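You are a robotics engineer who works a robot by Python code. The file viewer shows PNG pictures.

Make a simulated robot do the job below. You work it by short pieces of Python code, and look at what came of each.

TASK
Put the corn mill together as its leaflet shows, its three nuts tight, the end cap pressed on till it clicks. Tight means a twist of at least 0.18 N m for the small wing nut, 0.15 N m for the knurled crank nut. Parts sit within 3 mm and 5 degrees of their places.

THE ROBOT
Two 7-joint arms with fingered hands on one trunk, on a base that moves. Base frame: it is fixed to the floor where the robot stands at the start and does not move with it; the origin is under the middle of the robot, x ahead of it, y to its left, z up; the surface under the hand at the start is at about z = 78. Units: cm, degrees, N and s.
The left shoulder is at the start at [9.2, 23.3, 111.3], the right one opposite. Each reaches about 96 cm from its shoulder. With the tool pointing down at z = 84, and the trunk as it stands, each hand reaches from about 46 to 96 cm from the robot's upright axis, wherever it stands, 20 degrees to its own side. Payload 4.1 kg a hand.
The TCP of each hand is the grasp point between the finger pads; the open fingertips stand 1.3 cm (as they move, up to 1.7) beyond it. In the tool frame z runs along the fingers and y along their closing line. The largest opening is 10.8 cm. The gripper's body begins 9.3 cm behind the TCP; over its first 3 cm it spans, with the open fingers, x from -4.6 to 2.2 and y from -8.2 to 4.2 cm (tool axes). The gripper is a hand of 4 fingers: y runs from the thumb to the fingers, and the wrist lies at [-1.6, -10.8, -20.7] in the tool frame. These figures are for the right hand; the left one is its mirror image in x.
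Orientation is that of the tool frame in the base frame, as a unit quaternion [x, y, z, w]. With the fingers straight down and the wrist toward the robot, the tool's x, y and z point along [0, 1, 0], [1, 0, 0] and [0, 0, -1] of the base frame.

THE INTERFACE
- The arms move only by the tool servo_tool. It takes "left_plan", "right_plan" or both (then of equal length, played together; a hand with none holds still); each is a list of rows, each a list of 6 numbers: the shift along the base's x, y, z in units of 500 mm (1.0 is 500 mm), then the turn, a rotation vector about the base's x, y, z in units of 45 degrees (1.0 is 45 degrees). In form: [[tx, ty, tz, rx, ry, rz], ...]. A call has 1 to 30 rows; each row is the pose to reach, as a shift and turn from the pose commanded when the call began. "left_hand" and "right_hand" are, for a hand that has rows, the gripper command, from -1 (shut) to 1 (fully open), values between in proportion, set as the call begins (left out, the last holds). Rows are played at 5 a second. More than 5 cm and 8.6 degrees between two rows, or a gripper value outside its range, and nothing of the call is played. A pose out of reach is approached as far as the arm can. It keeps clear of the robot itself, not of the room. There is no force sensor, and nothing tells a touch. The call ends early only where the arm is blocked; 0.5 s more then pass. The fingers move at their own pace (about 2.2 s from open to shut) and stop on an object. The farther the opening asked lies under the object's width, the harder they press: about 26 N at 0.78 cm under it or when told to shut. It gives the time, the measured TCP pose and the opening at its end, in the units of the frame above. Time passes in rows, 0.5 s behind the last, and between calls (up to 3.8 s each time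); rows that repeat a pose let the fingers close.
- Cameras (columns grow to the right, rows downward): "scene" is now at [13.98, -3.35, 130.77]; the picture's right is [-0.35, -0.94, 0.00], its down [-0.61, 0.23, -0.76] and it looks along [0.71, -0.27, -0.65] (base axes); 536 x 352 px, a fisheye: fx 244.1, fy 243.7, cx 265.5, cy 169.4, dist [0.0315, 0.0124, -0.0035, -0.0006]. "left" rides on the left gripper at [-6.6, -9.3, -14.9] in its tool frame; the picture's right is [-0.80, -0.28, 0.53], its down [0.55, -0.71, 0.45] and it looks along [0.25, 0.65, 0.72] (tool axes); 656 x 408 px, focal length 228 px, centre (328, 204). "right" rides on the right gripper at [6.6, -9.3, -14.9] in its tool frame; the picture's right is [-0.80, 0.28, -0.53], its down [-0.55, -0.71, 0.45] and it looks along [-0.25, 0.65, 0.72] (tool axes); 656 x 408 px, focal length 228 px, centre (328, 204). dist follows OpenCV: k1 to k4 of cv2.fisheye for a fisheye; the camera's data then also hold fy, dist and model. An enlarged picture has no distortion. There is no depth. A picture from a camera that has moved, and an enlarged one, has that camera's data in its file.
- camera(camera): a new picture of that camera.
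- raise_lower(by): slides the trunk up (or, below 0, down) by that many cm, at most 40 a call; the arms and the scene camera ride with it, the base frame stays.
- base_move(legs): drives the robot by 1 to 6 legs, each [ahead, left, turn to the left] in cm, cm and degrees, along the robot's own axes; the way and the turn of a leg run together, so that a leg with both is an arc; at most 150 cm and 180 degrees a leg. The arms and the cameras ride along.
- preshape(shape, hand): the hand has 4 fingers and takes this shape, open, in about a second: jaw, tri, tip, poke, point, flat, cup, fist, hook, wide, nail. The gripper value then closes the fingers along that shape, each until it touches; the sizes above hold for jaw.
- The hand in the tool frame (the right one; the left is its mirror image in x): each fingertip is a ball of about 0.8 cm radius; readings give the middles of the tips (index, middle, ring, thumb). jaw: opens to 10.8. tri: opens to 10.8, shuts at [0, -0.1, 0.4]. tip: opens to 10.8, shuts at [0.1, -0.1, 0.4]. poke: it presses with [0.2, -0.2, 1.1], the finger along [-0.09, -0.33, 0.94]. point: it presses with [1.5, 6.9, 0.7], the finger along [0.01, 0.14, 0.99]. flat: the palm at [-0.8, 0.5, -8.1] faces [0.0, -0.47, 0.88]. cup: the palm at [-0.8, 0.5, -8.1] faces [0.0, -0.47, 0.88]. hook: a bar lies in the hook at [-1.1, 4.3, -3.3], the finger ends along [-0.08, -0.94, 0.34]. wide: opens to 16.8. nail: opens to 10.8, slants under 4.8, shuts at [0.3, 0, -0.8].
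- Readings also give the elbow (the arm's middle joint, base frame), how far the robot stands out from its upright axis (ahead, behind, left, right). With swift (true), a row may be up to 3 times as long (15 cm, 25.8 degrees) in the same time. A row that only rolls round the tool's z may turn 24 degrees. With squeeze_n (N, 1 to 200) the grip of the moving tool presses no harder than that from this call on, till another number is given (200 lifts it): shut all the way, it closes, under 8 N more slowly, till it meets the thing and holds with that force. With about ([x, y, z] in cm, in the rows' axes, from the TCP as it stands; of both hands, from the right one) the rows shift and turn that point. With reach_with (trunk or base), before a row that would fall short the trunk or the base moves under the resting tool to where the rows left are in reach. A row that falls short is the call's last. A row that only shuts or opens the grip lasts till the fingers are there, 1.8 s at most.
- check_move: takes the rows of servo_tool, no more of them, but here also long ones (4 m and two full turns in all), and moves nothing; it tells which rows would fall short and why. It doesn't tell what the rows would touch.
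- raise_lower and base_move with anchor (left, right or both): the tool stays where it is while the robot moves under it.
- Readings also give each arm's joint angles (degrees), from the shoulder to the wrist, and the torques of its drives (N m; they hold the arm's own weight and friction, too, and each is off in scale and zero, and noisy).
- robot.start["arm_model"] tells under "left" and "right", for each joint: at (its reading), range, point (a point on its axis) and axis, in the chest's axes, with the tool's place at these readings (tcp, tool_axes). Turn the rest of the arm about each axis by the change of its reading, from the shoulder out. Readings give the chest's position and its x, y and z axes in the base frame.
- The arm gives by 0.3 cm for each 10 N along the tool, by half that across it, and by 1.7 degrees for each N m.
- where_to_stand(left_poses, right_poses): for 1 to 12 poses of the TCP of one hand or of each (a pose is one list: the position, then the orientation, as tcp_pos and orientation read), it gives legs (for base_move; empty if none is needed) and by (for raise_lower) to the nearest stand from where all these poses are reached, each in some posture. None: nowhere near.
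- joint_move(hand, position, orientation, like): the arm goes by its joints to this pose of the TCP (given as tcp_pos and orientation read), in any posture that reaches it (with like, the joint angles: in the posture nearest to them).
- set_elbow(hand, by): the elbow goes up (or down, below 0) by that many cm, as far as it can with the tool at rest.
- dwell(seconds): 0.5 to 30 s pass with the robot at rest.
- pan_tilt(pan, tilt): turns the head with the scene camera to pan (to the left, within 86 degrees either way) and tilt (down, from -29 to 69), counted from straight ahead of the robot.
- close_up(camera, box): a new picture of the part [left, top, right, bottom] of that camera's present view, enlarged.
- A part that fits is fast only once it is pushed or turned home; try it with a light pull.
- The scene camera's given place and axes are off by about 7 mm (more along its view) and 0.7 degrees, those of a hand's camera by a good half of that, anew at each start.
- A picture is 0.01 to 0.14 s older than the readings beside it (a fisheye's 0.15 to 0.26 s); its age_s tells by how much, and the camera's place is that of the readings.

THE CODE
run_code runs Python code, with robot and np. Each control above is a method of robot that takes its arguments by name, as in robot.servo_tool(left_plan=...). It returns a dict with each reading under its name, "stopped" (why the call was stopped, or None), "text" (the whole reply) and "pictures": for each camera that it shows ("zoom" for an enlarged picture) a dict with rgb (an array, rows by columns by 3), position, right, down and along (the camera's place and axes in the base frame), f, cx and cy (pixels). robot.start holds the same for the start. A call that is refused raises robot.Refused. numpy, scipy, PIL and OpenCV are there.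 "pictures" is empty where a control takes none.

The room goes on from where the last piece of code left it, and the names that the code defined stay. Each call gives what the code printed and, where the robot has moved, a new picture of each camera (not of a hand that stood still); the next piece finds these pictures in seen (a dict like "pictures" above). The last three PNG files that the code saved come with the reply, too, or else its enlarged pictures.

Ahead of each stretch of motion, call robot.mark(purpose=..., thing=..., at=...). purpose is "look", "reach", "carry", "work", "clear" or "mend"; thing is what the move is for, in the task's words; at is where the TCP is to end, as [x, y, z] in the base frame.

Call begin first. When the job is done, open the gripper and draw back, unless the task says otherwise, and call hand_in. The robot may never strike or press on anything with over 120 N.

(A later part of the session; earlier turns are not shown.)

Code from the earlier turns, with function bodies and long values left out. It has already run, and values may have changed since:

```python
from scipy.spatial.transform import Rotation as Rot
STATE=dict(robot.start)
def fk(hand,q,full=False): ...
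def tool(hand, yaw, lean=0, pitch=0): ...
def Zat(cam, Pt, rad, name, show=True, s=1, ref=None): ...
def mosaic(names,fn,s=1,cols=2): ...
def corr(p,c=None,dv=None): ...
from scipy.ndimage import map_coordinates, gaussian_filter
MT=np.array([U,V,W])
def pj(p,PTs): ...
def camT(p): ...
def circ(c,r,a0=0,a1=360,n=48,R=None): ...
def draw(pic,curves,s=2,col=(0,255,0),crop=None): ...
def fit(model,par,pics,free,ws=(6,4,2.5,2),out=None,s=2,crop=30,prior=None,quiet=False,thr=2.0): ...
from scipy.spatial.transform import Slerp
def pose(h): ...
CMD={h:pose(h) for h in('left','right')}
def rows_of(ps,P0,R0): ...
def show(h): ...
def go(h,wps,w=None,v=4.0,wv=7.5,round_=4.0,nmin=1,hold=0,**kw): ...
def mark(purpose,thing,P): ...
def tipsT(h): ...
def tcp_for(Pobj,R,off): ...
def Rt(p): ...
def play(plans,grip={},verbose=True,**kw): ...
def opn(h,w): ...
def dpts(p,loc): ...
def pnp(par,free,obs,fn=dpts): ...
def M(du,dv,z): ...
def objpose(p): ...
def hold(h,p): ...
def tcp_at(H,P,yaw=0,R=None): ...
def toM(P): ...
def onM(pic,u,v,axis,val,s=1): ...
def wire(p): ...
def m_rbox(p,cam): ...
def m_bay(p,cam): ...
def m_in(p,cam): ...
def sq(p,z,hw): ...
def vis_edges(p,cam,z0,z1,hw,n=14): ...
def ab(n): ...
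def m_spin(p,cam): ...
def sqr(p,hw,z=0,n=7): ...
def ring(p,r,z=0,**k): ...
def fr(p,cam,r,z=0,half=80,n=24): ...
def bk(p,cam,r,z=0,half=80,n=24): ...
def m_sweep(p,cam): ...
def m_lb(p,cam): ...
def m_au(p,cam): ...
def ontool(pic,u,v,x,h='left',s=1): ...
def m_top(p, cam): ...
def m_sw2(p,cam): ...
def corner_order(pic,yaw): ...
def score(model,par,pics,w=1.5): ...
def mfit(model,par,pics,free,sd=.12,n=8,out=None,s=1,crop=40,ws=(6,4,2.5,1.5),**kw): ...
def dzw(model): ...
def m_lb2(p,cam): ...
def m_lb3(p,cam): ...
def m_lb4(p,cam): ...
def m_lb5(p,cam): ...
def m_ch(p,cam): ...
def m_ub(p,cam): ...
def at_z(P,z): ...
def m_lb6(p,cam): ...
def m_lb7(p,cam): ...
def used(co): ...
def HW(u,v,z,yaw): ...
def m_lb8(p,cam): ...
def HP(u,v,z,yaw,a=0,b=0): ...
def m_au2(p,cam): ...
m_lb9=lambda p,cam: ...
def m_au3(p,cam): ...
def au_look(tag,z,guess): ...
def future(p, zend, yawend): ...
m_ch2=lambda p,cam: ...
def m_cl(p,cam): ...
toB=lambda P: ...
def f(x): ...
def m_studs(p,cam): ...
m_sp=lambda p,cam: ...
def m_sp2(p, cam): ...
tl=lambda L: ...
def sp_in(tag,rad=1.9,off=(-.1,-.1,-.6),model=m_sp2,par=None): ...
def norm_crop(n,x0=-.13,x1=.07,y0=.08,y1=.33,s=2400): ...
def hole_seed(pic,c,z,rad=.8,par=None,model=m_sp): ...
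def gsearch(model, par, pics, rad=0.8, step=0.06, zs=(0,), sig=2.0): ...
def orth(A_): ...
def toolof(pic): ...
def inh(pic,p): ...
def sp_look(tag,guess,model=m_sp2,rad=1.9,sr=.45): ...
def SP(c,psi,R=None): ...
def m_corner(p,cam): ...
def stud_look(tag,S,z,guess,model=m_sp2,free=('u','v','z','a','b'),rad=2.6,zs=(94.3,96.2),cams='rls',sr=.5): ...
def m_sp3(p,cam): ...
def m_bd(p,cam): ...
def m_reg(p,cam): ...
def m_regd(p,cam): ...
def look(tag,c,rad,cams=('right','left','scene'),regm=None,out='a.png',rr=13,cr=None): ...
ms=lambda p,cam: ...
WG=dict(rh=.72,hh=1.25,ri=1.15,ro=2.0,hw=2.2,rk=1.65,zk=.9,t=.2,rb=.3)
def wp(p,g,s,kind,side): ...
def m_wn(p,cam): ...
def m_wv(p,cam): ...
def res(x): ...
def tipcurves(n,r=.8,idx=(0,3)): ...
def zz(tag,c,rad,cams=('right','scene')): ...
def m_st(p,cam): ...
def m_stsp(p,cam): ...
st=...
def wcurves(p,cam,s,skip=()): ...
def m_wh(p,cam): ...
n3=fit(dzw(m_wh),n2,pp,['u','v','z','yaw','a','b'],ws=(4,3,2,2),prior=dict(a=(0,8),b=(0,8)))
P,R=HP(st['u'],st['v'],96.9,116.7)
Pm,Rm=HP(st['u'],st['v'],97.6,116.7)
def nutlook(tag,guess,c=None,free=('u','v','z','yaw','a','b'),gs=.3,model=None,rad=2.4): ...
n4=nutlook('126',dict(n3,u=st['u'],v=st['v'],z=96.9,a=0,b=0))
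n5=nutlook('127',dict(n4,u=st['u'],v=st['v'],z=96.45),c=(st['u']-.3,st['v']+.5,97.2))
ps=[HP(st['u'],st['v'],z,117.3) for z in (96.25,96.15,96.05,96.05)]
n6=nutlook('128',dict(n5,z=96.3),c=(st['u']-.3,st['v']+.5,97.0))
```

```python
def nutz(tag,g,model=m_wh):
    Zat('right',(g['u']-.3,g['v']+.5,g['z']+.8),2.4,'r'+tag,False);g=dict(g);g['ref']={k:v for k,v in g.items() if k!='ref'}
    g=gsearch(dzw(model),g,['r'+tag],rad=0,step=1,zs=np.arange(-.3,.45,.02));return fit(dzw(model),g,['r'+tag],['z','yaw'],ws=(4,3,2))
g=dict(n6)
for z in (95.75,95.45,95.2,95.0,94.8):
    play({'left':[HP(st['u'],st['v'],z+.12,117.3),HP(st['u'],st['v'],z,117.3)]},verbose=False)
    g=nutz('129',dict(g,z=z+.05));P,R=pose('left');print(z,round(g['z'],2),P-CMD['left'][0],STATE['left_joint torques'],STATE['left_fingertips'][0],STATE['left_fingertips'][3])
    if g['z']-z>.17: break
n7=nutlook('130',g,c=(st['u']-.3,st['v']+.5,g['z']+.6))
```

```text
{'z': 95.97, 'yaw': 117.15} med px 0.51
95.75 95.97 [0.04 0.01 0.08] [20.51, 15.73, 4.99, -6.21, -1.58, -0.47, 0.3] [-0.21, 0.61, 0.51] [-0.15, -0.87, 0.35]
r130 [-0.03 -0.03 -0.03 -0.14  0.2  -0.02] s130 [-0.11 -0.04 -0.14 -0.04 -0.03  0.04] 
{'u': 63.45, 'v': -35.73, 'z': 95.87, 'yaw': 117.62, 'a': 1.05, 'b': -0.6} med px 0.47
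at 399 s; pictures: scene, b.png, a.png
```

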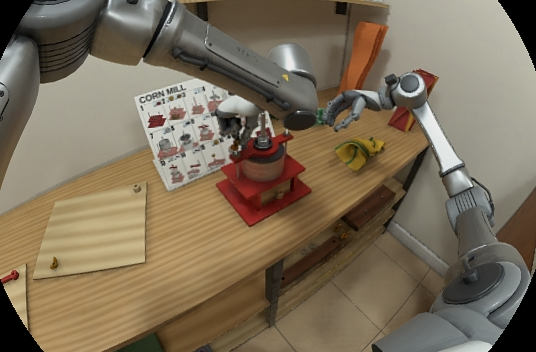

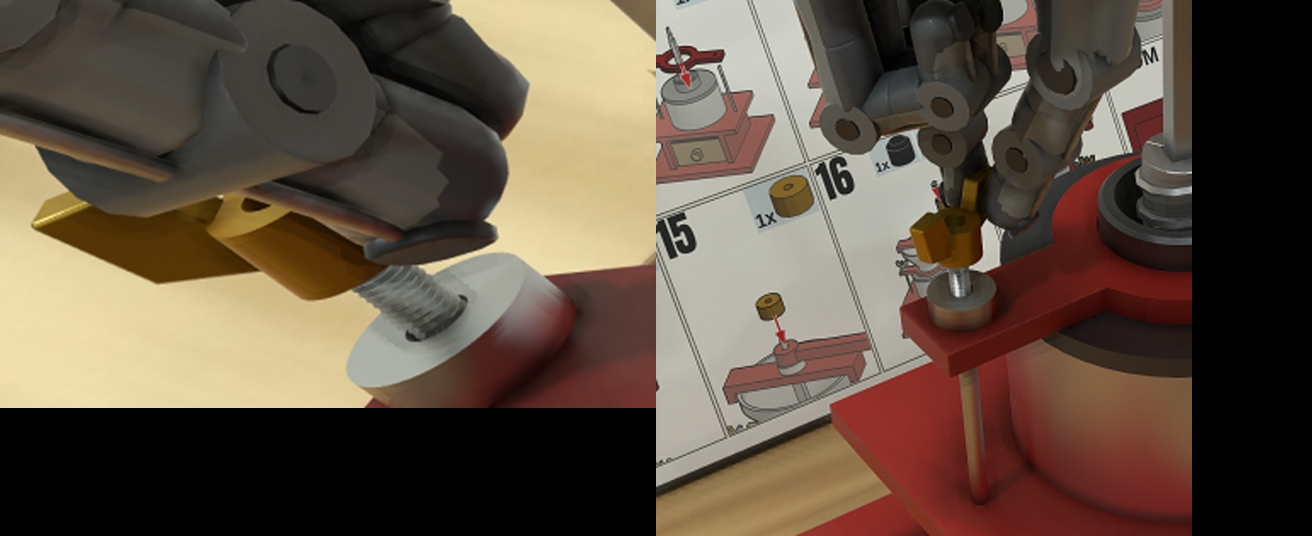

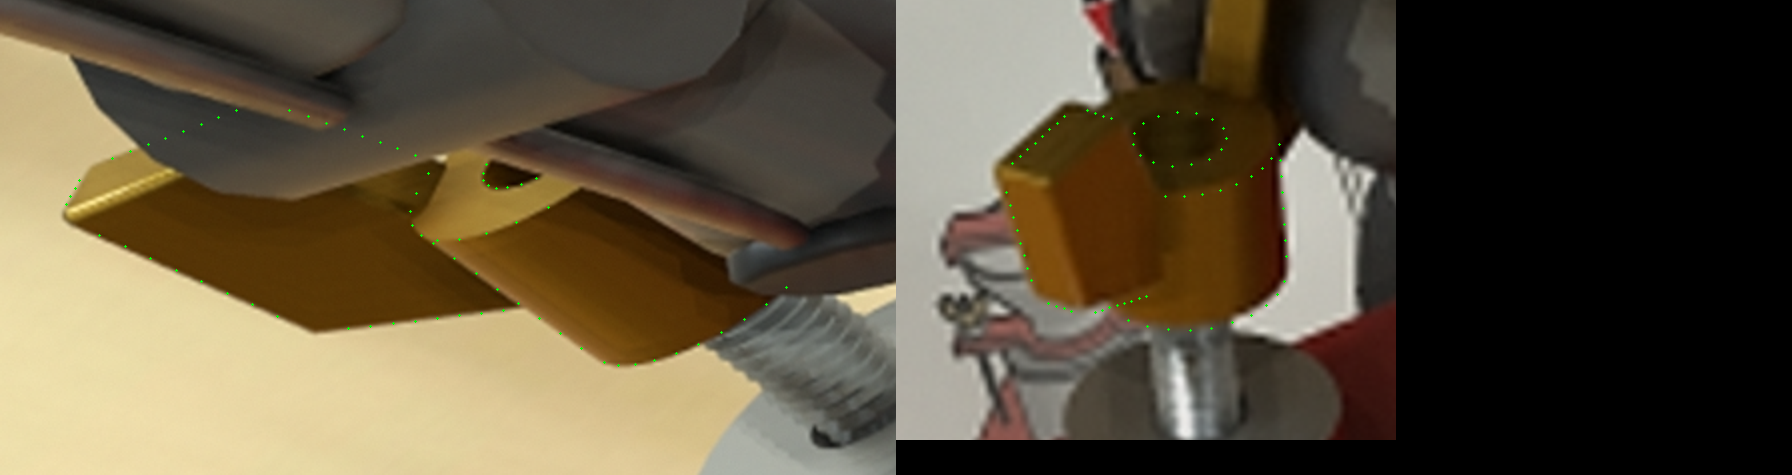

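```python
g=dict(n6,z=95.8)
for z in (95.5,):
    play({'left':[HP(st['u'],st['v'],z+.12,117.3),HP(st['u'],st['v'],z,117.3),HP(st['u'],st['v'],z,117.3)]},verbose=False)
    g=nutz('129',dict(g,z=z+.15));P,R=pose('left');print(z,round(g['z'],2),P-CMD['left'][0],STATE['left_joint torques'],STATE['left_fingertips'][0],STATE['left_fingertips'][3])
n7=nutlook('131',g,c=(st['u']-.3,st['v']+.5,g['z']+.6))
```

```text
{'z': 95.51, 'yaw': 117.66} med px 0.39
95.5 95.51 [ 0.03  0.22 -0.05] [20.81, 15.54, 4.99, -6.62, -1.46, -0.67, 0.2] [-0.21, 0.61, 0.51] [-0.15, -0.87, 0.35]
r131 [-0.03 -0.02 -0.01 -0.12  0.17 -0.05] s131 [-0.12 -0.03 -0.15 -0.03 -0.02  0.05] 
{'u': 63.37, 'v': -35.7, 'z': 95.53, 'yaw': 117.88, 'a': 0.48, 'b': -0.4} med px 0.38
at 401 s; pictures: scene, left, b.png, a.png
```

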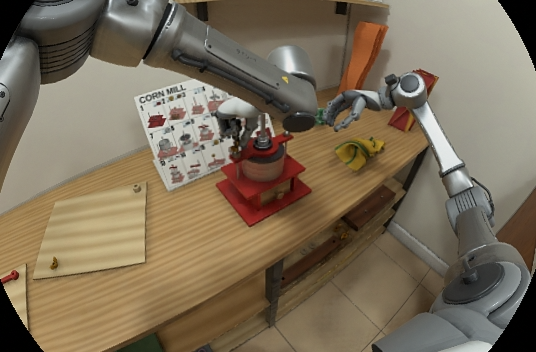

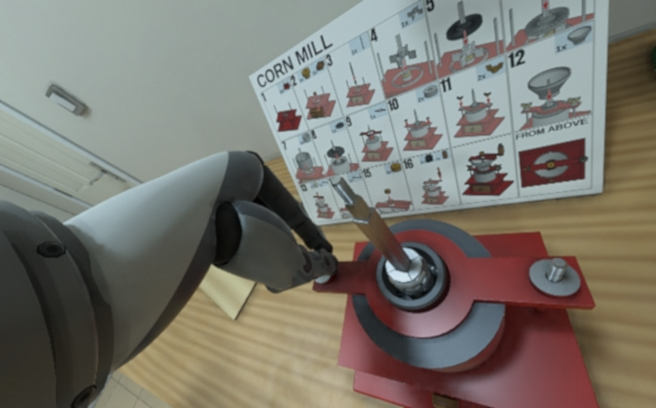

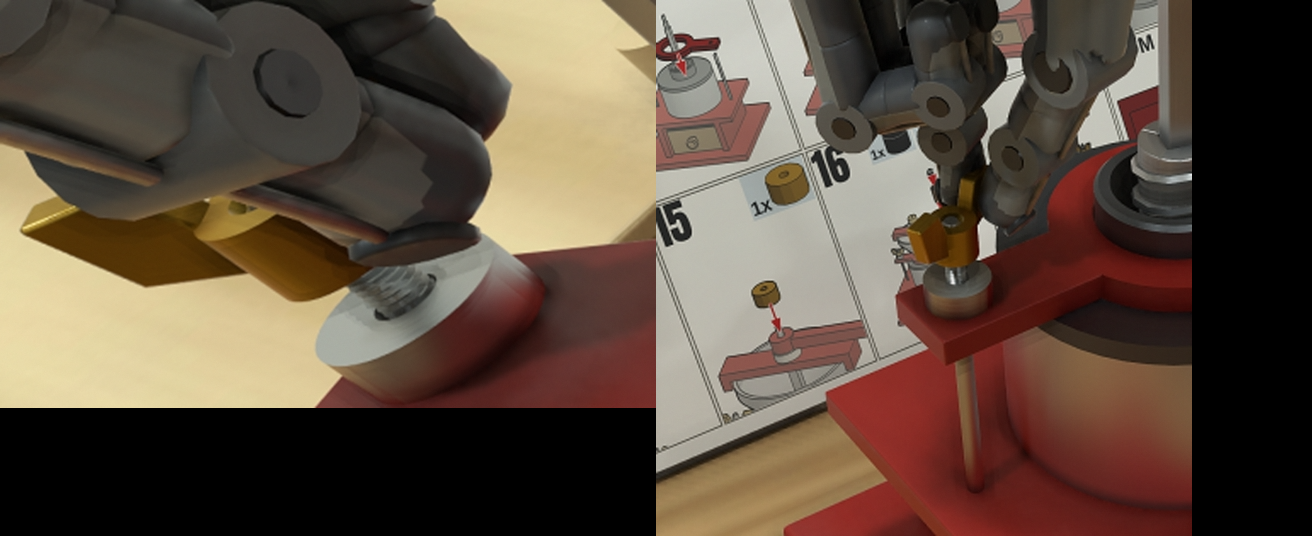

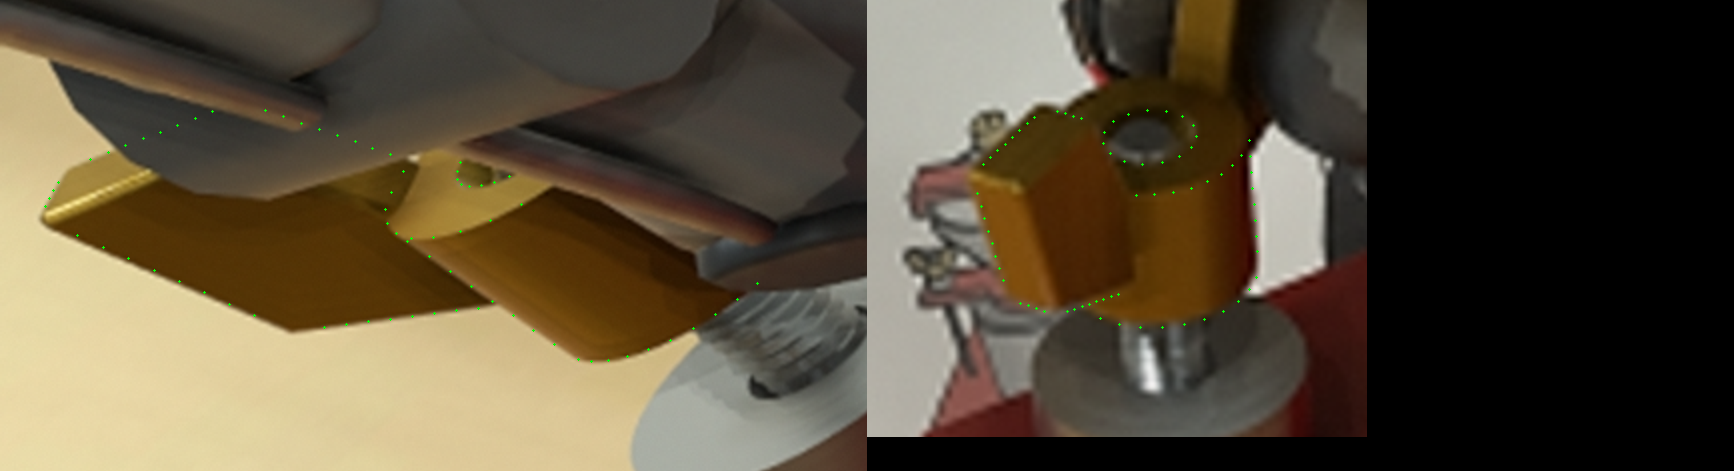

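```python
g=dict(n7)
for z in (95.05,94.75):
    play({'left':[HP(st['u'],st['v'],z+d,117.3) for d in (.25,.1,0,0)]},verbose=False)
    g=nutz('129',dict(g,z=z+.1));P,R=pose('left');print(z,round(g['z'],2),P-CMD['left'][0],STATE['left_joint torques'],STATE['left_fingertips'][0],STATE['left_fingertips'][3])
    if g['z']-z>.2: break
n7=nutlook('132',g,c=(st['u']-.3,st['v']+.5,g['z']+.6))
```

```text
{'z': 95.14, 'yaw': 118.48} med px 0.47
95.05 95.14 [ 0.06  0.12 -0.01] [21.38, 15.29, 5.78, -7.34, -1.76, -0.33, 0.28] [-0.08, 0.63, 0.49] [-0.15, -0.87, 0.35]
{'z': 95.13, 'yaw': 117.76} med px 0.44
94.75 95.13 [0.04 0.13 0.24] [18.74, 13.01, 5.41, -4.54, -0.78, 0.11, 0.23] [-0.08, 0.63, 0.49] [-0.15, -0.87, 0.35]
r132 [-0.01 -0.03 -0.   -0.1   0.1   0.01] s132 [-0.11 -0.03 -0.19 -0.03 -0.01  0.04] 
{'u': 63.41, 'v': -35.67, 'z': 95.06, 'yaw': 117.4, 'a': 0.87, 'b': -0.22} med px 0.26
at 403 s; pictures: scene, left, b.png, a.png
```

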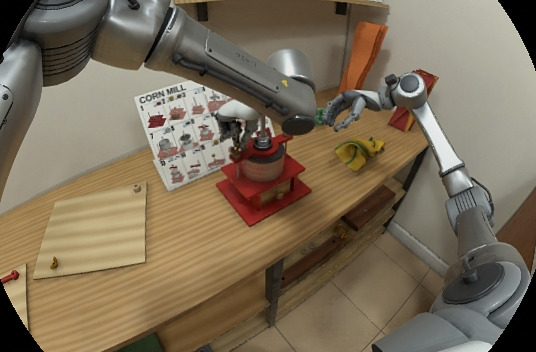

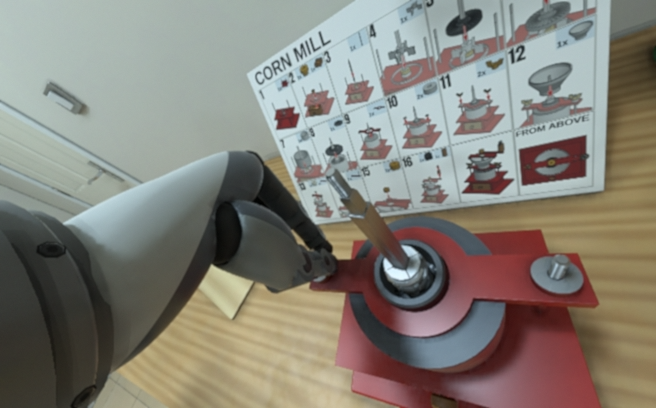

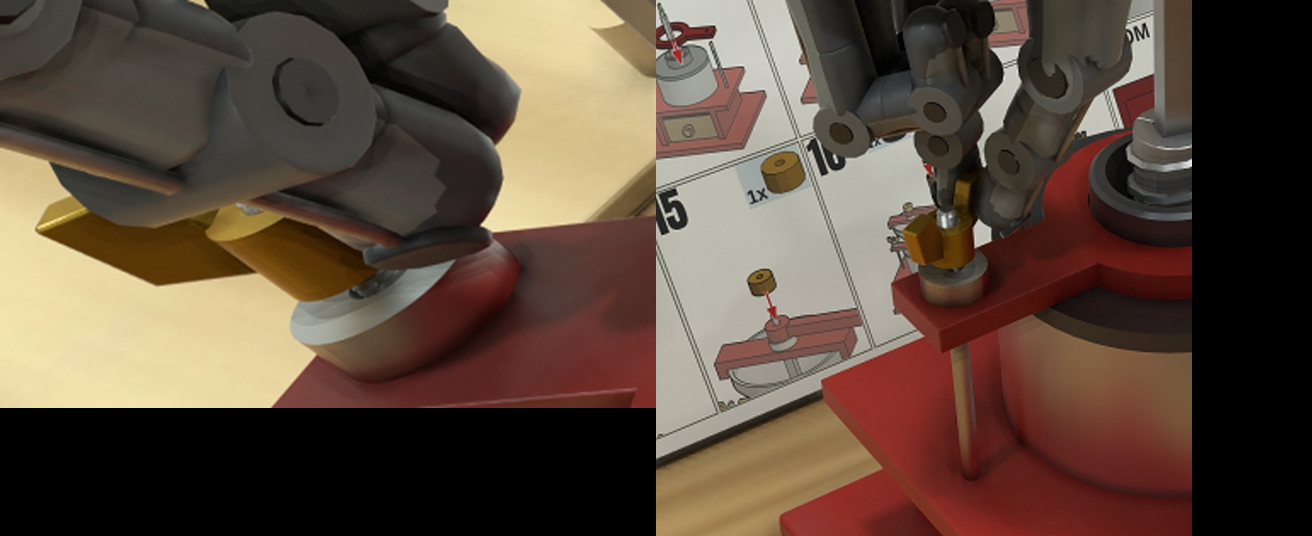

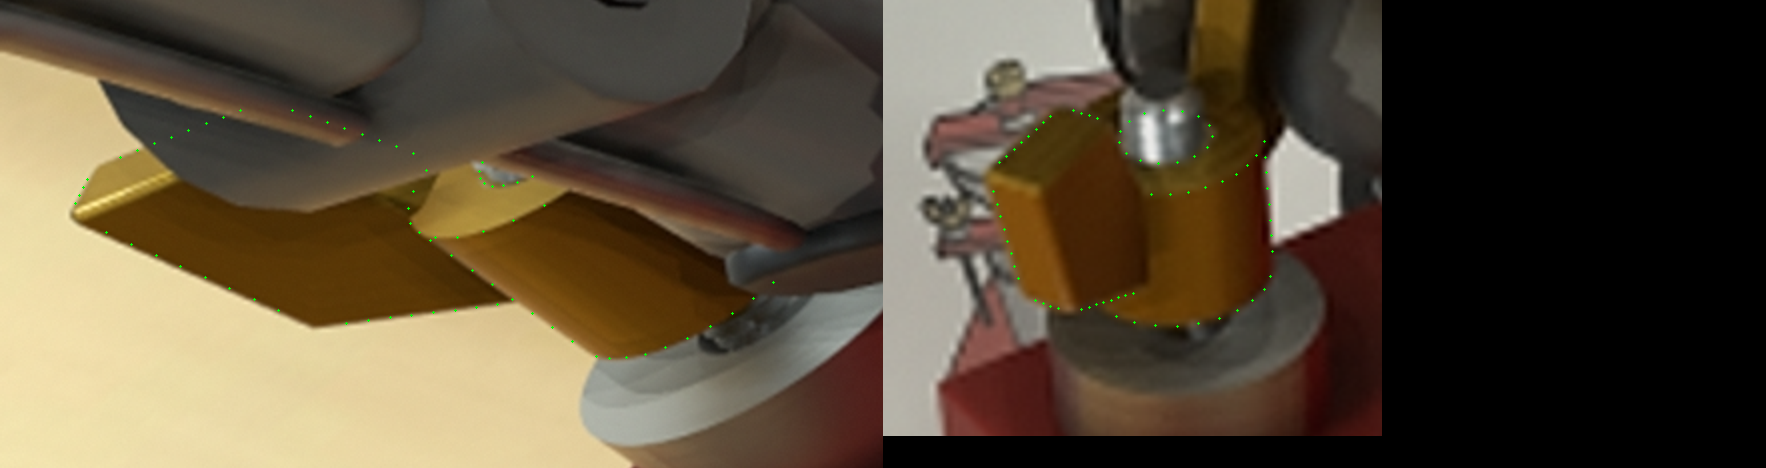

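```python
def ease(n):
    w=np.minimum(1,np.minimum((np.arange(n)+1)/2.5,(n-np.arange(n))/2.5));return np.cumsum(w)/w.sum()
def chkps(h,ps):
    r=robot.check_move(**{h+'_plan':rows_of(ps[:30],*CMD[h])});t=r['text'].split('\n');print(len(ps),'rows:',' | '.join(x for x in t if 'fingertips at' not in x)[:600]);return 'every row is in reach' in r['text']
ps=[HP(st['u'],st['v']-.05,94.92-.06*t,117.3-160*t) for t in ease(22)]
if chkps('left',ps):
    mark('work','wing nut',ps[-1][0]);play({'left':ps});print(STATE['left_joint torques'])
    look('133',(st['u'],st['v'],95.6),2.6,cams=('right','scene'))
```

```text
22 rows: every row is in reach
left t 408.1 T [ 62.25 -34.57  96.7 ] err [-0.01  0.14  0.07] [-0.01 -0.16  0.24] w 0.02 tips [[-0.22, 0.3, 0.37], [0.98, -0.21, -6.42], [2.7, -0.36, -7.12], [-0.19, -0.18, 0.18]] q [121.1, 22.6, -136.4, 73.6, 22.4, 59.4, 73.2]
[24.86, 11.97, 4.13, -7.27, 1.04, 0.37, 0.31]
r133 [-0.05 -0.01 -0.01 -0.13  0.24  0.06] s133 [-0.25 -0.07 -0.08 -0.07  0.09  0.04]
at 408 s; pictures: scene, left, a.png
```

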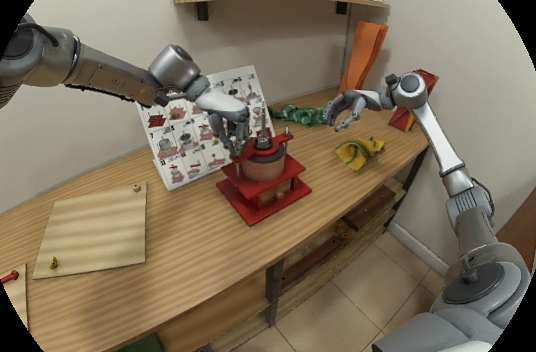

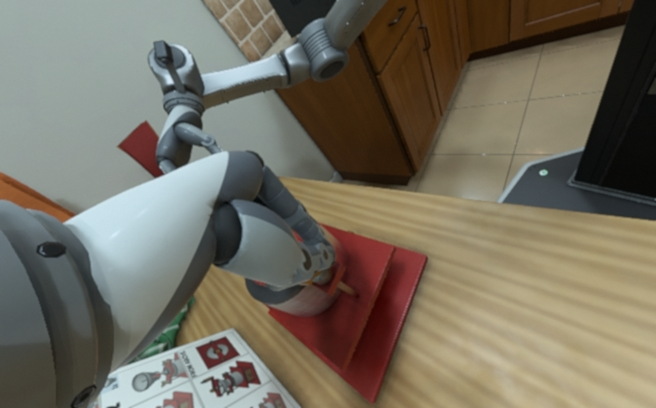

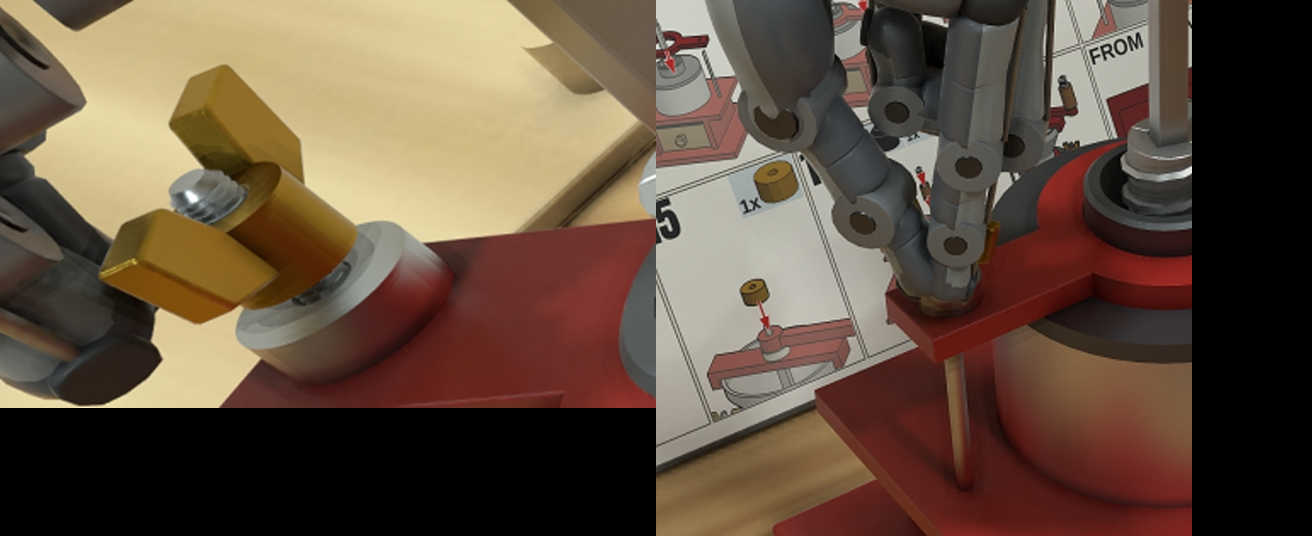

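```python
def m_w2(p,cam):
    g=WG;R=Rt(p);q0=p.get('ref',p);c=Rt(q0).T@(cam-np.array([q0['u'],q0['v'],q0['z']]));az=np.degrees(np.arctan2(c[1],c[0]))
    near=1 if c[0]>0 else -1
    top=dpts(p,[[0,0,g['hh']]])[0];bot=dpts(p,[[0,0,0]])[0]
    cs=wcurves(p,cam,near)+wcurves(p,cam,-near,skip=(3,))
    a0=90*np.sign(c[1]);lo=max(az-85,a0-60) if abs(az-a0)<180 else a0-60;hi=min(az+85,a0+60)
    cs+=[circ(top,g['rh'],a0-55,a0+55,12,R),circ(bot,g['rh'],lo,hi,12,R)]
    return cs
def nutfit(pic,g,model=m_w2,yaws=np.arange(0,180,4),zs=np.arange(94.5,95.3,.04),out='a.png',free=('z','yaw'),s=2):
    best=None;p=corr(pic);im=p['rgb'].astype(float);sig=2.0
    gx=gaussian_filter(im,(sig,sig,0),order=(0,1,0));gy=gaussian_filter(im,(sig,sig,0),order=(1,0,0))
    for y in yaws:
        q={k:v for k,v in g.items() if k!='ref'};q.update(yaw=y,z=0.0,a=0,b=0);q['ref']=dict(q,z=95)
        cs=dzw(model)(q,camT(p));X=np.vstack(cs);N=np.vstack([np.gradient(pj(p,c+[0,0,95]),axis=0) for c in cs]);N=np.stack([-N[:,1],N[:,0]],1);N/=np.linalg.norm(N,axis=1)[:,None]+1e-9
        for z in zs:
            Q=pj(p,X+[0,0,z]);xi=np.clip(Q[:,0].astype(int),0,im.shape[1]-1);yi=np.clip(Q[:,1].astype(int),0,im.shape[0]-1)
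            e=np.minimum(np.linalg.norm(gx[yi,xi]*N[:,0,None]+gy[yi,xi]*N[:,1,None],axis=-1),4).mean()
            if best is None or e>best[0]: best=(e,dict(q,z=z))
    q=best[1];q['ref']=dict(q['ref'],z=q['z']);q=fit(dzw(model),q,[pic],list(free),ws=(5,4,3,2))
    if out: draw(pic,dzw(model)(q,camT(p)),s,crop=120).save(out)
    q['score']=best[0];return q
n8=nutfit('r133',dict(u=st['u'],v=st['v'],dz=st['dz']),out='b.png')
n8=fit(dzw(m_w2),n8,['r133'],['u','v','yaw'],ws=(3,2))
```

```text
{'z': 95.06, 'yaw': 28.52} med px 0.49
{'u': 63.39, 'v': -35.7, 'yaw': 28.32} med px 0.4
at 408 s; pictures: b.png
```

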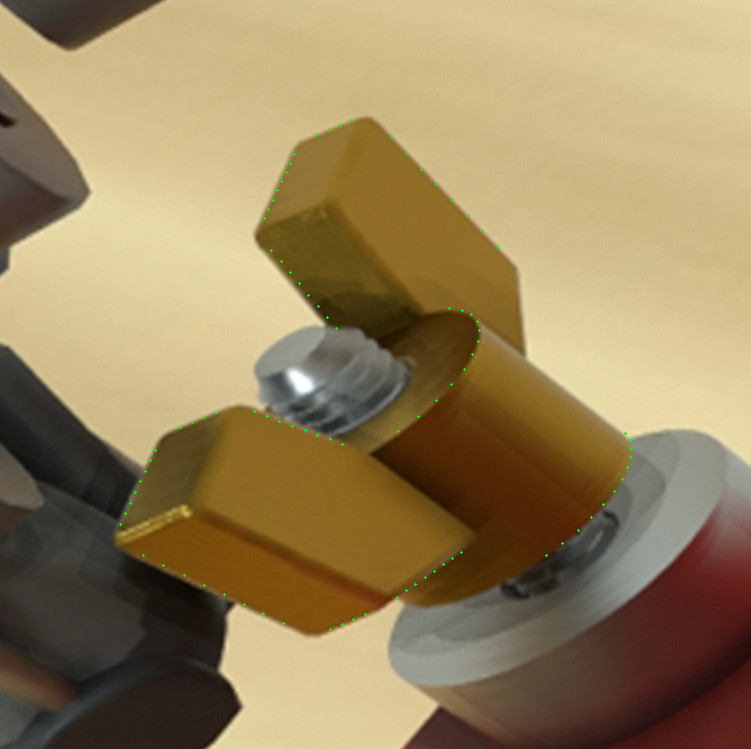

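```python
show('left')
SLc=np.array([63.39,-35.70])
IT=np.array([0.02,2.65,0.42])
def fpose(c,ang,R_,z,Rtool,it=None):
    it=IT if it is None else it
    return tcp_for([c[0]+R_*np.cos(np.radians(ang)),c[1]+R_*np.sin(np.radians(ang)),z],Rtool,it),Rtool
R1=tool('left',-100)
P1,_=fpose(SLc,128,2.1,96.46,R1)
mark('work','wing nut',P1)
go('left',[(P1,R1)],w=4.0,v=1.0,wv=7.5,hold=1)
print(tipsT('left'))
look('134',(SLc[0],SLc[1],95.9),3.0,cams=('right','scene'))
```

```text
left t 408.1 T [ 62.25 -34.57  96.7 ] err [-0.01  0.14  0.07] [-0.01 -0.16  0.24] w 0.02 tips [[-0.22, 0.3, 0.37], [0.98, -0.21, -6.42], [2.7, -0.36, -7.12], [-0.19, -0.18, 0.18]] q [121.1, 22.6, -136.4, 73.6, 22.4, 59.4, 73.2]
left t 409.9 T [ 62.53 -31.49  96.98] err [-0.   -0.06  0.1 ] [-0.01  0.11  0.03] w 3.99 tips [[0.03, 2.78, 0.52], [0.88, -0.39, -5.12], [2.71, -0.77, -6.03], [0.2, -2.91, 0.32]] q [126.3, 33.8, -133.3, 95.0, 13.6, 27.3, 98.0]
[[ 62.08 -34.24  96.46]
 [ 63.48 -31.26 102.1 ]
 [ 65.35 -31.2  103.  ]
 [ 63.23 -28.66  96.66]]
r134 [-0.02 -0.   -0.01 -0.03  0.12  0.02] s134 [-0.17 -0.03 -0.14 -0.04  0.03  0.02]
at 410 s; pictures: scene, left, a.png
```

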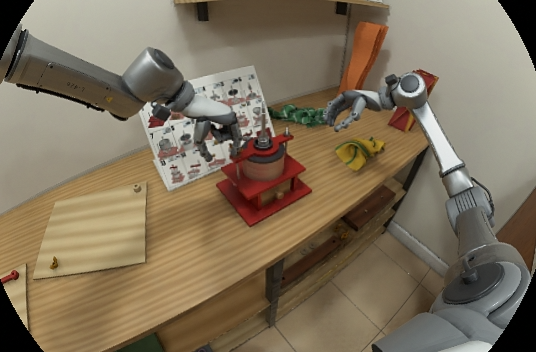

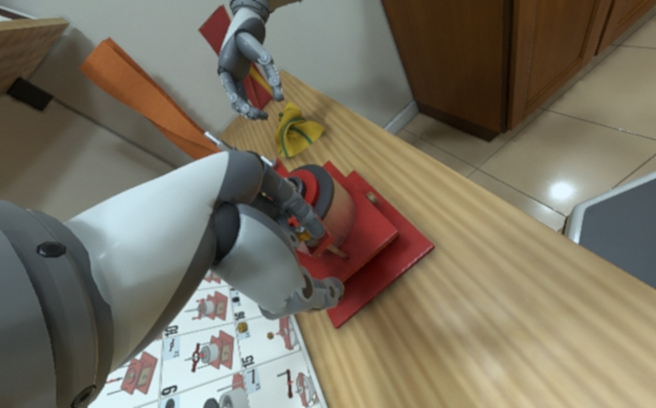

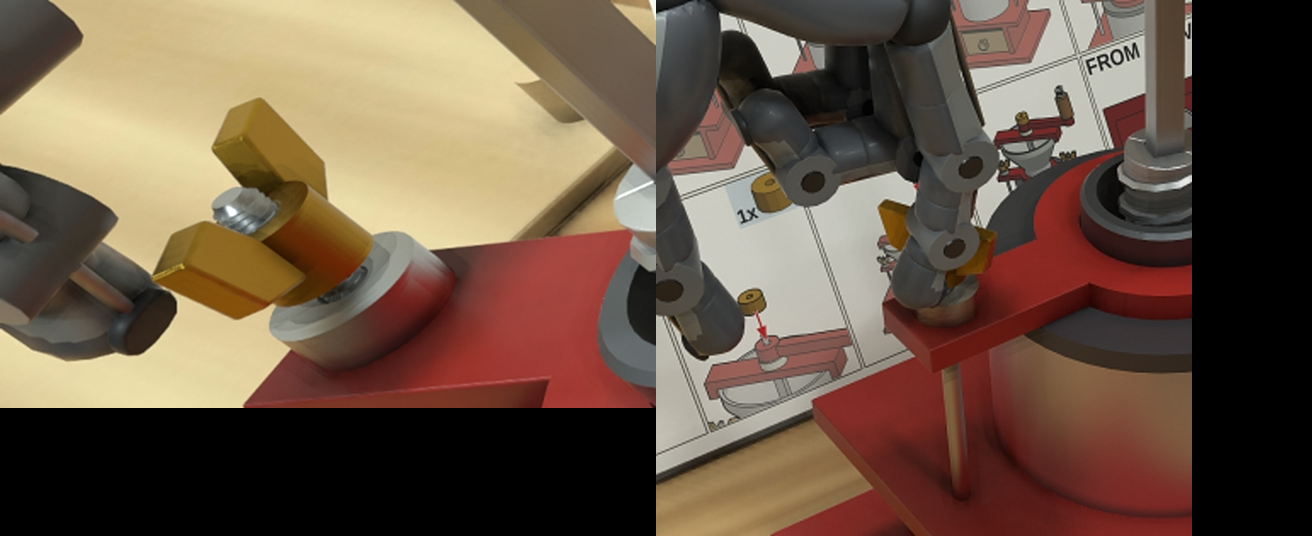

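```python
IT=np.array([0.03,2.78,0.48])
Rs=tool('left',-100,0,20)
def spin(c,a0,a1,z0,z1,Rtool,R_=1.68,step=24,R0_=None,Rfrom=None,it=None):
    n=max(3,int(np.ceil(abs(a1-a0)/step))+2);ts=ease(n);ps=[]
    for k,t in enumerate(ts):
        r=R_ if R0_ is None else R_+(R0_-R_)*max(0,1-(k+1)/3)
        Rk=Rtool if Rfrom is None else Slerp([0,1],Rot.from_matrix([Rfrom,Rtool]))(min(1,(k+1)/4)).as_matrix()
        ps.append(fpose(c,a0+(a1-a0)*t,r,z0+(z1-z0)*t,Rk,it))
    return ps
ps=spin(SLc,128,-270,96.42,96.30,Rs,R0_=2.1,Rfrom=CMD['left'][1])
if chkps('left',ps):
    mark('work','wing nut',ps[-1][0]);play({'left':ps});print(STATE['left_joint torques'],tipsT('left')[0])
    look('135',(SLc[0],SLc[1],95.8),2.8,cams=('right','scene'))
    n9=nutfit('r135',dict(u=SLc[0],v=SLc[1],dz=st['dz']),out='b.png')
```

```text
19 rows: every row is in reach
left t 414.2 T [ 63.8  -31.29  95.73] err [-0.05 -0.01 -0.07] [ 0.11  0.23 -0.  ] w 4.07 tips [[-0.04, 2.51, 0.34], [0.88, -0.39, -5.12], [2.71, -0.77, -6.03], [0.2, -2.91, 0.32]] q [104.9, 46.4, -113.4, 100.2, 14.0, 18.3, 82.4]
[23.76, 9.62, 8.57, -4.29, 0.22, -0.38, 0.22] [ 63.33 -33.72  96.27]
r135 [-0.   -0.   -0.01 -0.01  0.09  0.  ] s135 [-0.14 -0.02 -0.14 -0.03 -0.    0.03] 
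{'z': 94.96, 'yaw': 63.25} med px 0.38
at 414 s; pictures: scene, left, a.png, b.png
```

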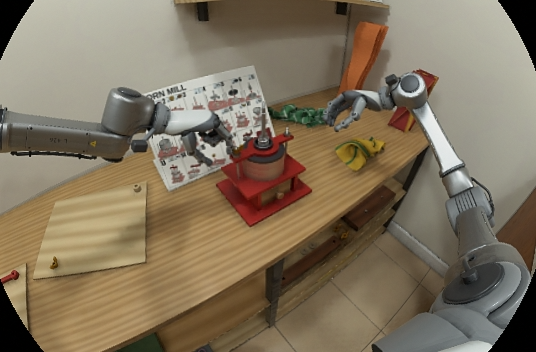

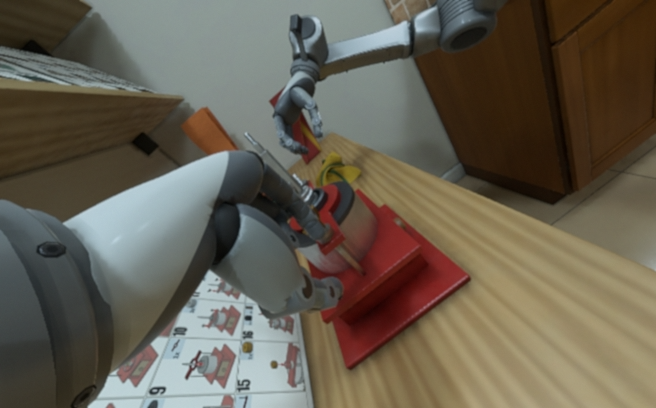

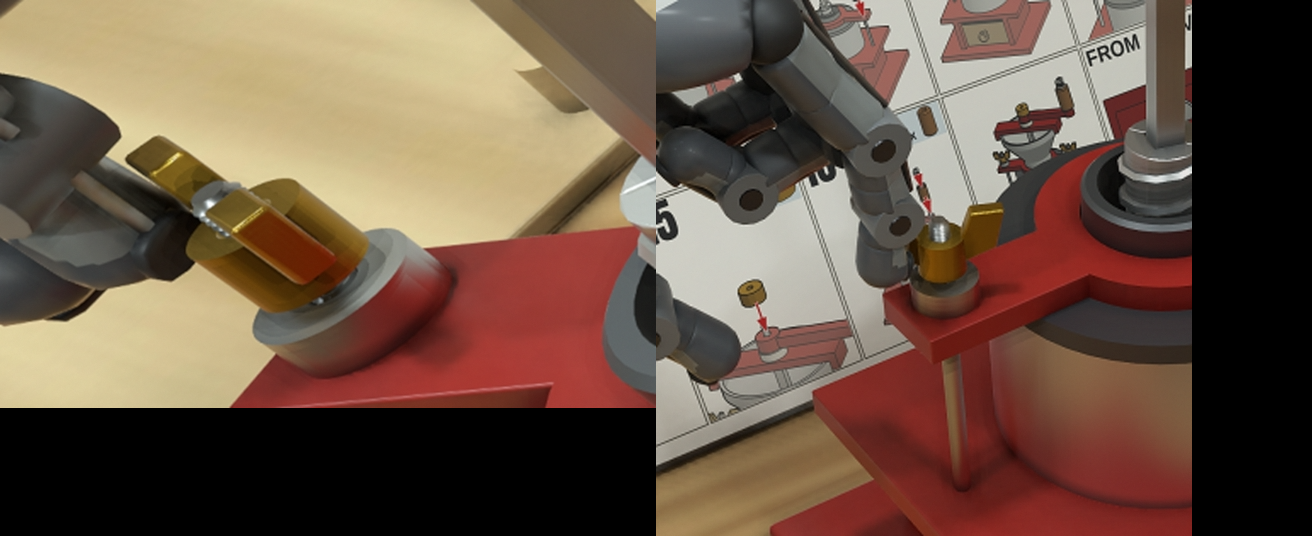

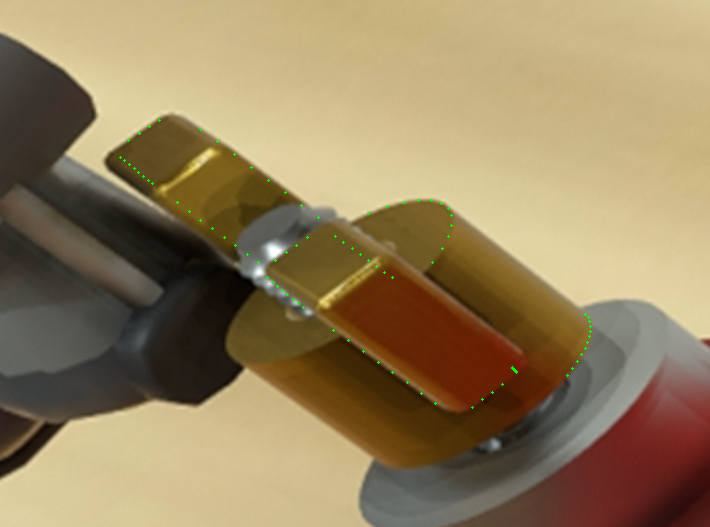

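```python
def spin(c,a0,a1,z0,z1,Rtool,R_=1.68,step=26,R0_=None,Rfrom=None,it=None,bulge=.26):
    n=max(3,int(np.ceil(abs(a1-a0)/step))+2);ts=ease(n);ps=[];y=MT@Rtool[:,1];hb=np.degrees(np.arctan2(y[1],y[0]))+180
    for k,t in enumerate(ts):
        a=a0+(a1-a0)*t;r=R_+bulge*max(0,np.cos(np.radians(a-hb)))**2
        if R0_ is not None: r=r+(R0_-r)*max(0,1-(k+1)/3)
        Rk=Rtool if Rfrom is None else Slerp([0,1],Rot.from_matrix([Rfrom,Rtool]))(min(1,(k+1)/4)).as_matrix()
        ps.append(fpose(c,a,r,z0+(z1-z0)*t,Rk,it))
    return ps
def m_spc(p,cam): return [fr(dict(p,yaw=0),cam,1.0,0,100,30)]
def nutstate(tag,c,g=None,zs=np.arange(94.5,95.2,.03)):
    look(tag,(c[0],c[1],95.6),2.6,cams=('right','scene'))
    n=nutfit('r'+tag,dict(u=c[0],v=c[1],dz=0),out='b.png',zs=zs)
    s_=fit(m_spc,dict(u=c[0],v=c[1],z=94.63),['r'+tag],['z','u','v'],ws=(5,3,2),prior=dict(u=(c[0],.02),v=(c[1],.02)))
    print('gap',round(n['z']-s_['z'],3),'yaw',round(n['yaw'],1),'score',round(n['score'],2));return n
ps=spin(SLc,90,90-810,96.32,96.12,Rs)
play({'left':ps});print(STATE['left_joint torques'],tipsT('left')[0])
n10=nutstate('136',SLc)
```

```text
left t 422.0 T [ 65.6  -32.91  95.62] err [ 0.07  0.05 -0.  ] [-0.12  0.25  0.23] w 4.05 tips [[-0.01, 2.62, 0.38], [0.88, -0.39, -5.12], [2.71, -0.77, -6.03], [0.2, -2.91, 0.32]] q [104.7, 43.3, -113.8, 94.8, 14.9, 20.8, 82.7]
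[24.81, 7.86, 9.46, -3.65, 0.4, 0.04, 0.25] [ 65.15 -35.46  96.17]
r136 [-0.02  0.    0.   -0.01  0.11 -0.02] s136 [-0.14 -0.02 -0.12 -0.03  0.    0.03] 
{'z': 94.72, 'yaw': 145.98} med px 0.51
{'z': 94.64, 'u': 63.37, 'v': -35.69} med px 0.04
gap 0.079 yaw 146.0 score 3.96
at 422 s; pictures: scene, left, a.png, b.png
```

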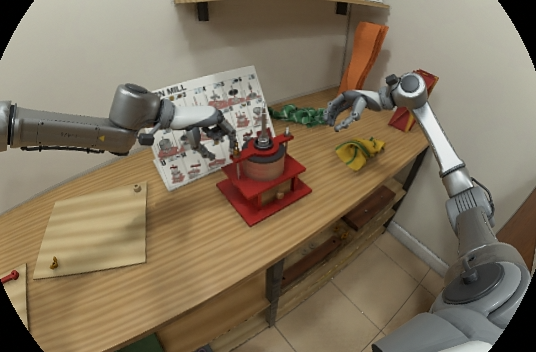

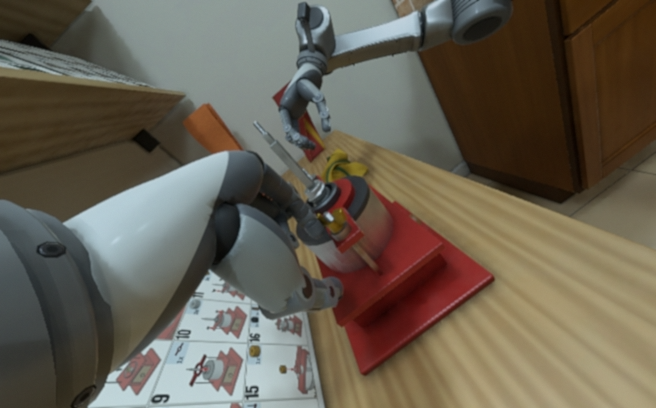

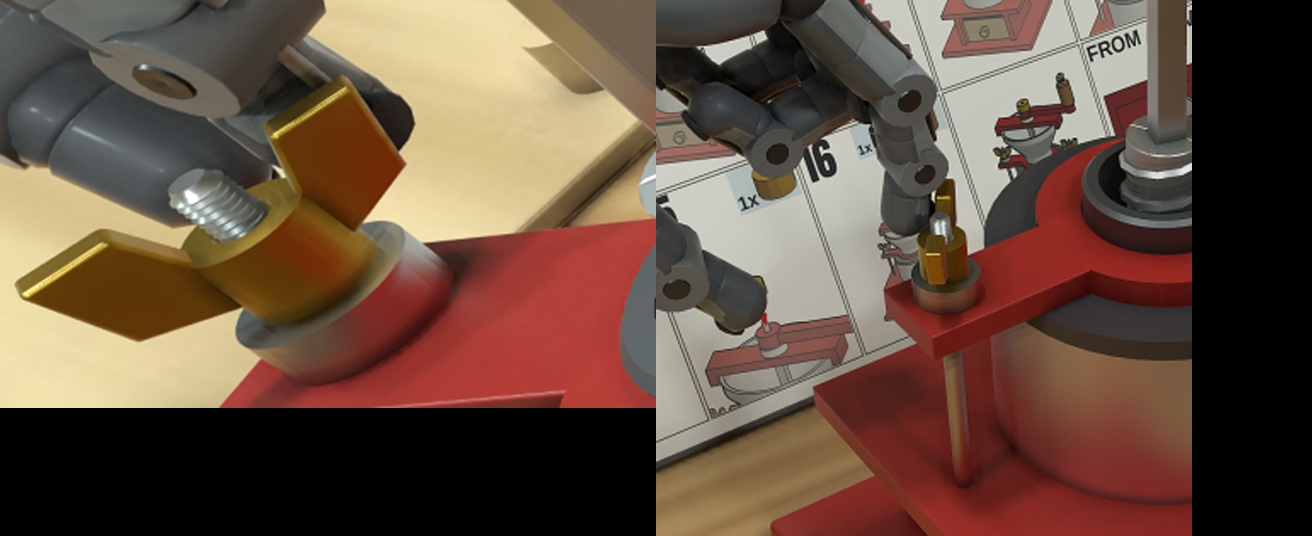

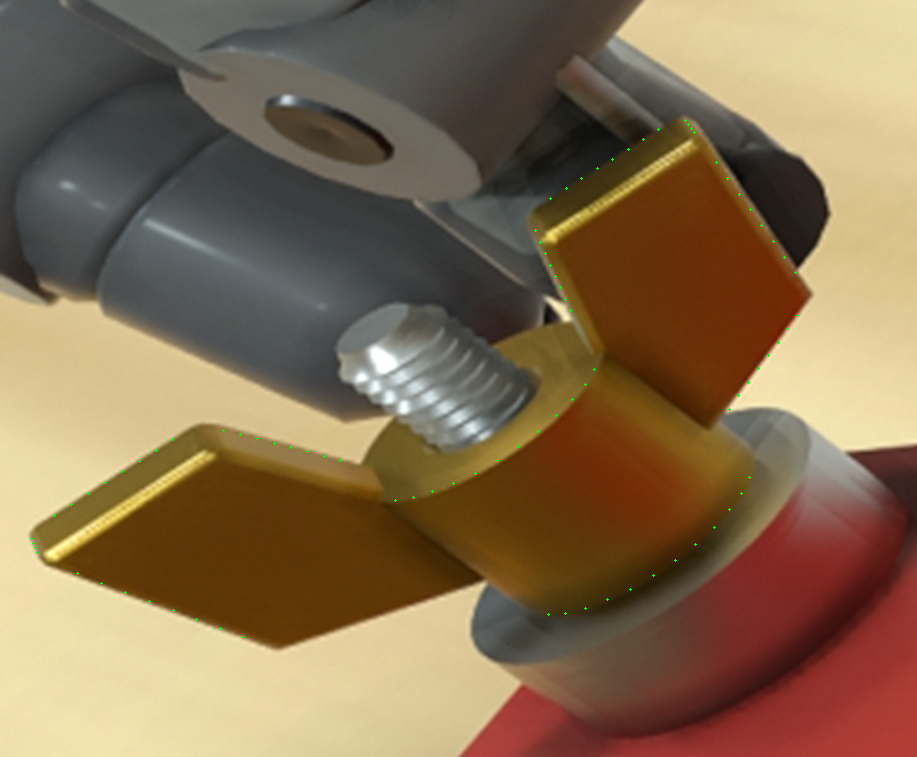

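```python
def jac(h,q=None,off=np.zeros(3)):
    q=np.array(STATE[h+'_joint angles'] if q is None else q,float);CA=np.array(STATE['chest axes']).T;p0,r0=fk(h,q);J=np.zeros((6,7))
    for i in range(7):
        d=q.copy();d[i]+=.05;p,r=fk(h,d);J[:3,i]=MT@(CA@(p+r@off-p0-r0@off))/100/np.radians(.05);J[3:,i]=MT@(CA@Rot.from_matrix(r@r0.T).as_rotvec())/np.radians(.05)
    return J
SIG=np.array([.9,.9,.6,.6,.2,.2,.05])
def force(h,t0,off=np.zeros(3),tz=False):
    # force (and twist about z) that the hand puts on the world, table frame
    J=jac(h,off=off);A=J[:3].T if not tz else J[[0,1,2,5]].T;d=np.array(STATE[h+'_joint torques'])-t0
    x=np.linalg.lstsq(A/SIG[:,None],d/SIG,rcond=None)[0];return x.round(2)
def nutyaw(c,y0,z,tag='137'):
    Zat('right',(c[0],c[1],95.6),2.6,'r'+tag,False)
    import io,contextlib
    with contextlib.redirect_stdout(io.StringIO()): n=nutfit('r'+tag,dict(u=c[0],v=c[1],dz=0),yaws=y0+np.arange(-15,46,3),zs=z+np.arange(-.06,.07,.03),out=None)
    return n
T0=np.array([24.3,8.7,9.0,-4.0,.3,-.17,.24]);ang=0
for d in (130,30,30,30,30,30,30,30):
    ps=spin(SLc,ang,ang-d,96.12,96.1,Rs,step=26) if d>40 else [fpose(SLc,ang-d*t,1.68+.26*max(0,np.cos(np.radians(ang-d*t-80)))**2,96.1,Rs) for t in(.5,1)]
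    play({'left':ps},verbose=False);ang-=d;F=force('left',T0,IT);n=nutyaw(SLc,ang-36,94.68)
    tang=np.array([np.sin(np.radians(ang-36)),-np.cos(np.radians(ang-36)),0])
    print(ang,'lead',round(ang-n['yaw'],1),'z',round(n['z'],2),'sc',round(n['score'],1),'F',F,'Ft',round(F@tang,1),STATE['left_fingertips'][0],STATE['left_joint torques'])
    if F@tang>4.5 or (ang-n['yaw']<22 and n['score']>3): break
look('138',(SLc[0],SLc[1],95.6),2.6,cams=('right','scene'))
```

```text
-130 lead 25.7 z 94.79 sc 2.5 F [-0.8   6.01  0.95] Ft 6.0 [0.02, 2.82, 0.38] [24.06, 10.13, 7.93, -3.67, 0.1, 0.39, 0.19]
r138 [-0.02 -0.01  0.01 -0.09  0.14 -0.03] s138 [-0.17 -0.03 -0.14 -0.04  0.02  0.03]
at 424 s; pictures: scene, left, a.png
```

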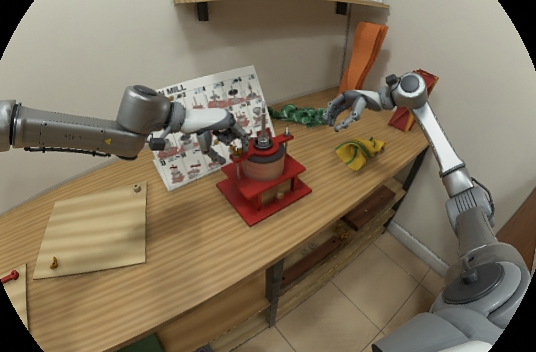

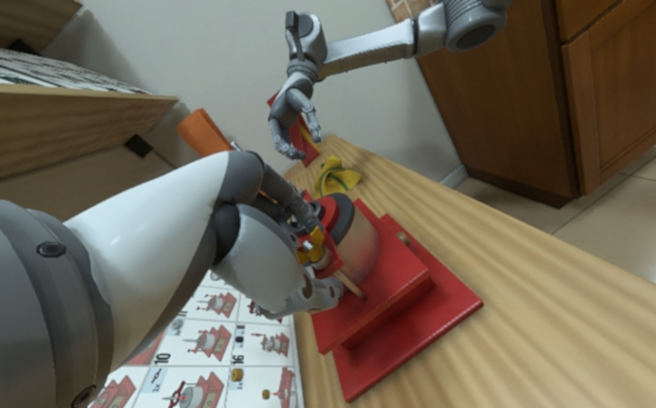

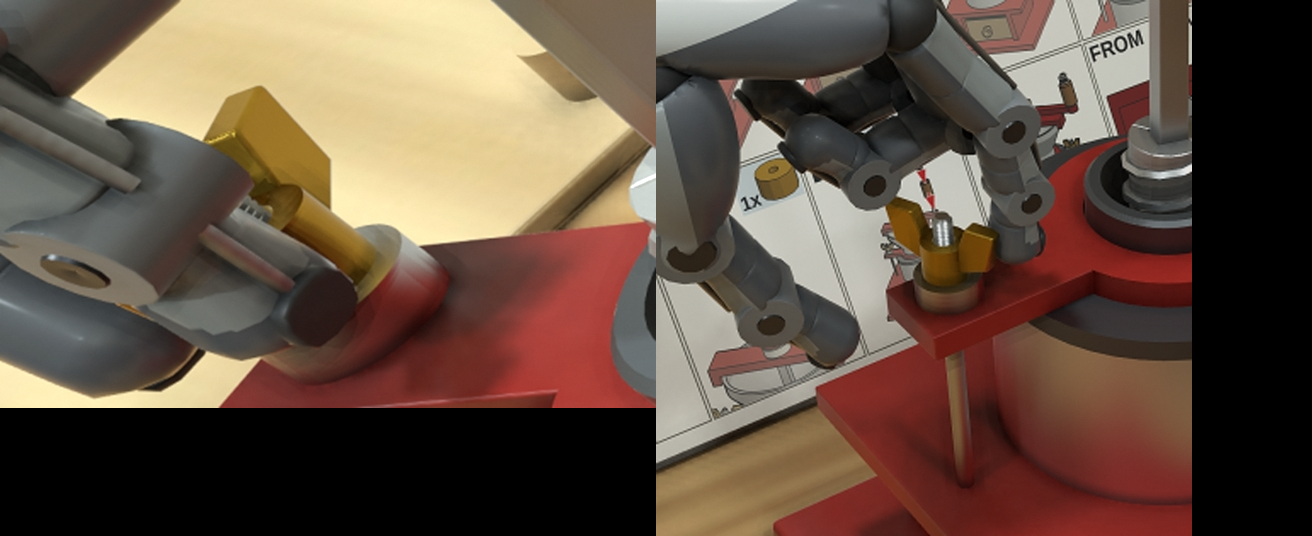

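```python
import io,contextlib
def nutyaw2(c,y0,z=94.66,tag='139',cam='scene',out='b.png',span=(-20,21)):
    Zat(cam,(c[0],c[1],95.6),2.6,cam[0]+tag,False)
    with contextlib.redirect_stdout(io.StringIO()): n=nutfit(cam[0]+tag,dict(u=c[0],v=c[1],dz=0),yaws=y0+np.arange(*span,2),zs=z+np.arange(-.06,.07,.03),out=out,s=6 if cam=='scene' else 2,free=('u','v','yaw') if cam=='scene' else ('z','yaw'))
    return n
n=nutyaw2(SLc,-155);print(n['yaw'],n['u'],n['v'],n['score'],tipsT('left')[0],pose('left')[0]-CMD['left'][0])
```

```text
-153.72927986392457 63.43404095794273 -35.692500900667945 3.961192358710834 [ 62.21 -37.06  96.18] [-0.09 -0.07 -0.02]
at 424 s; pictures: b.png
```

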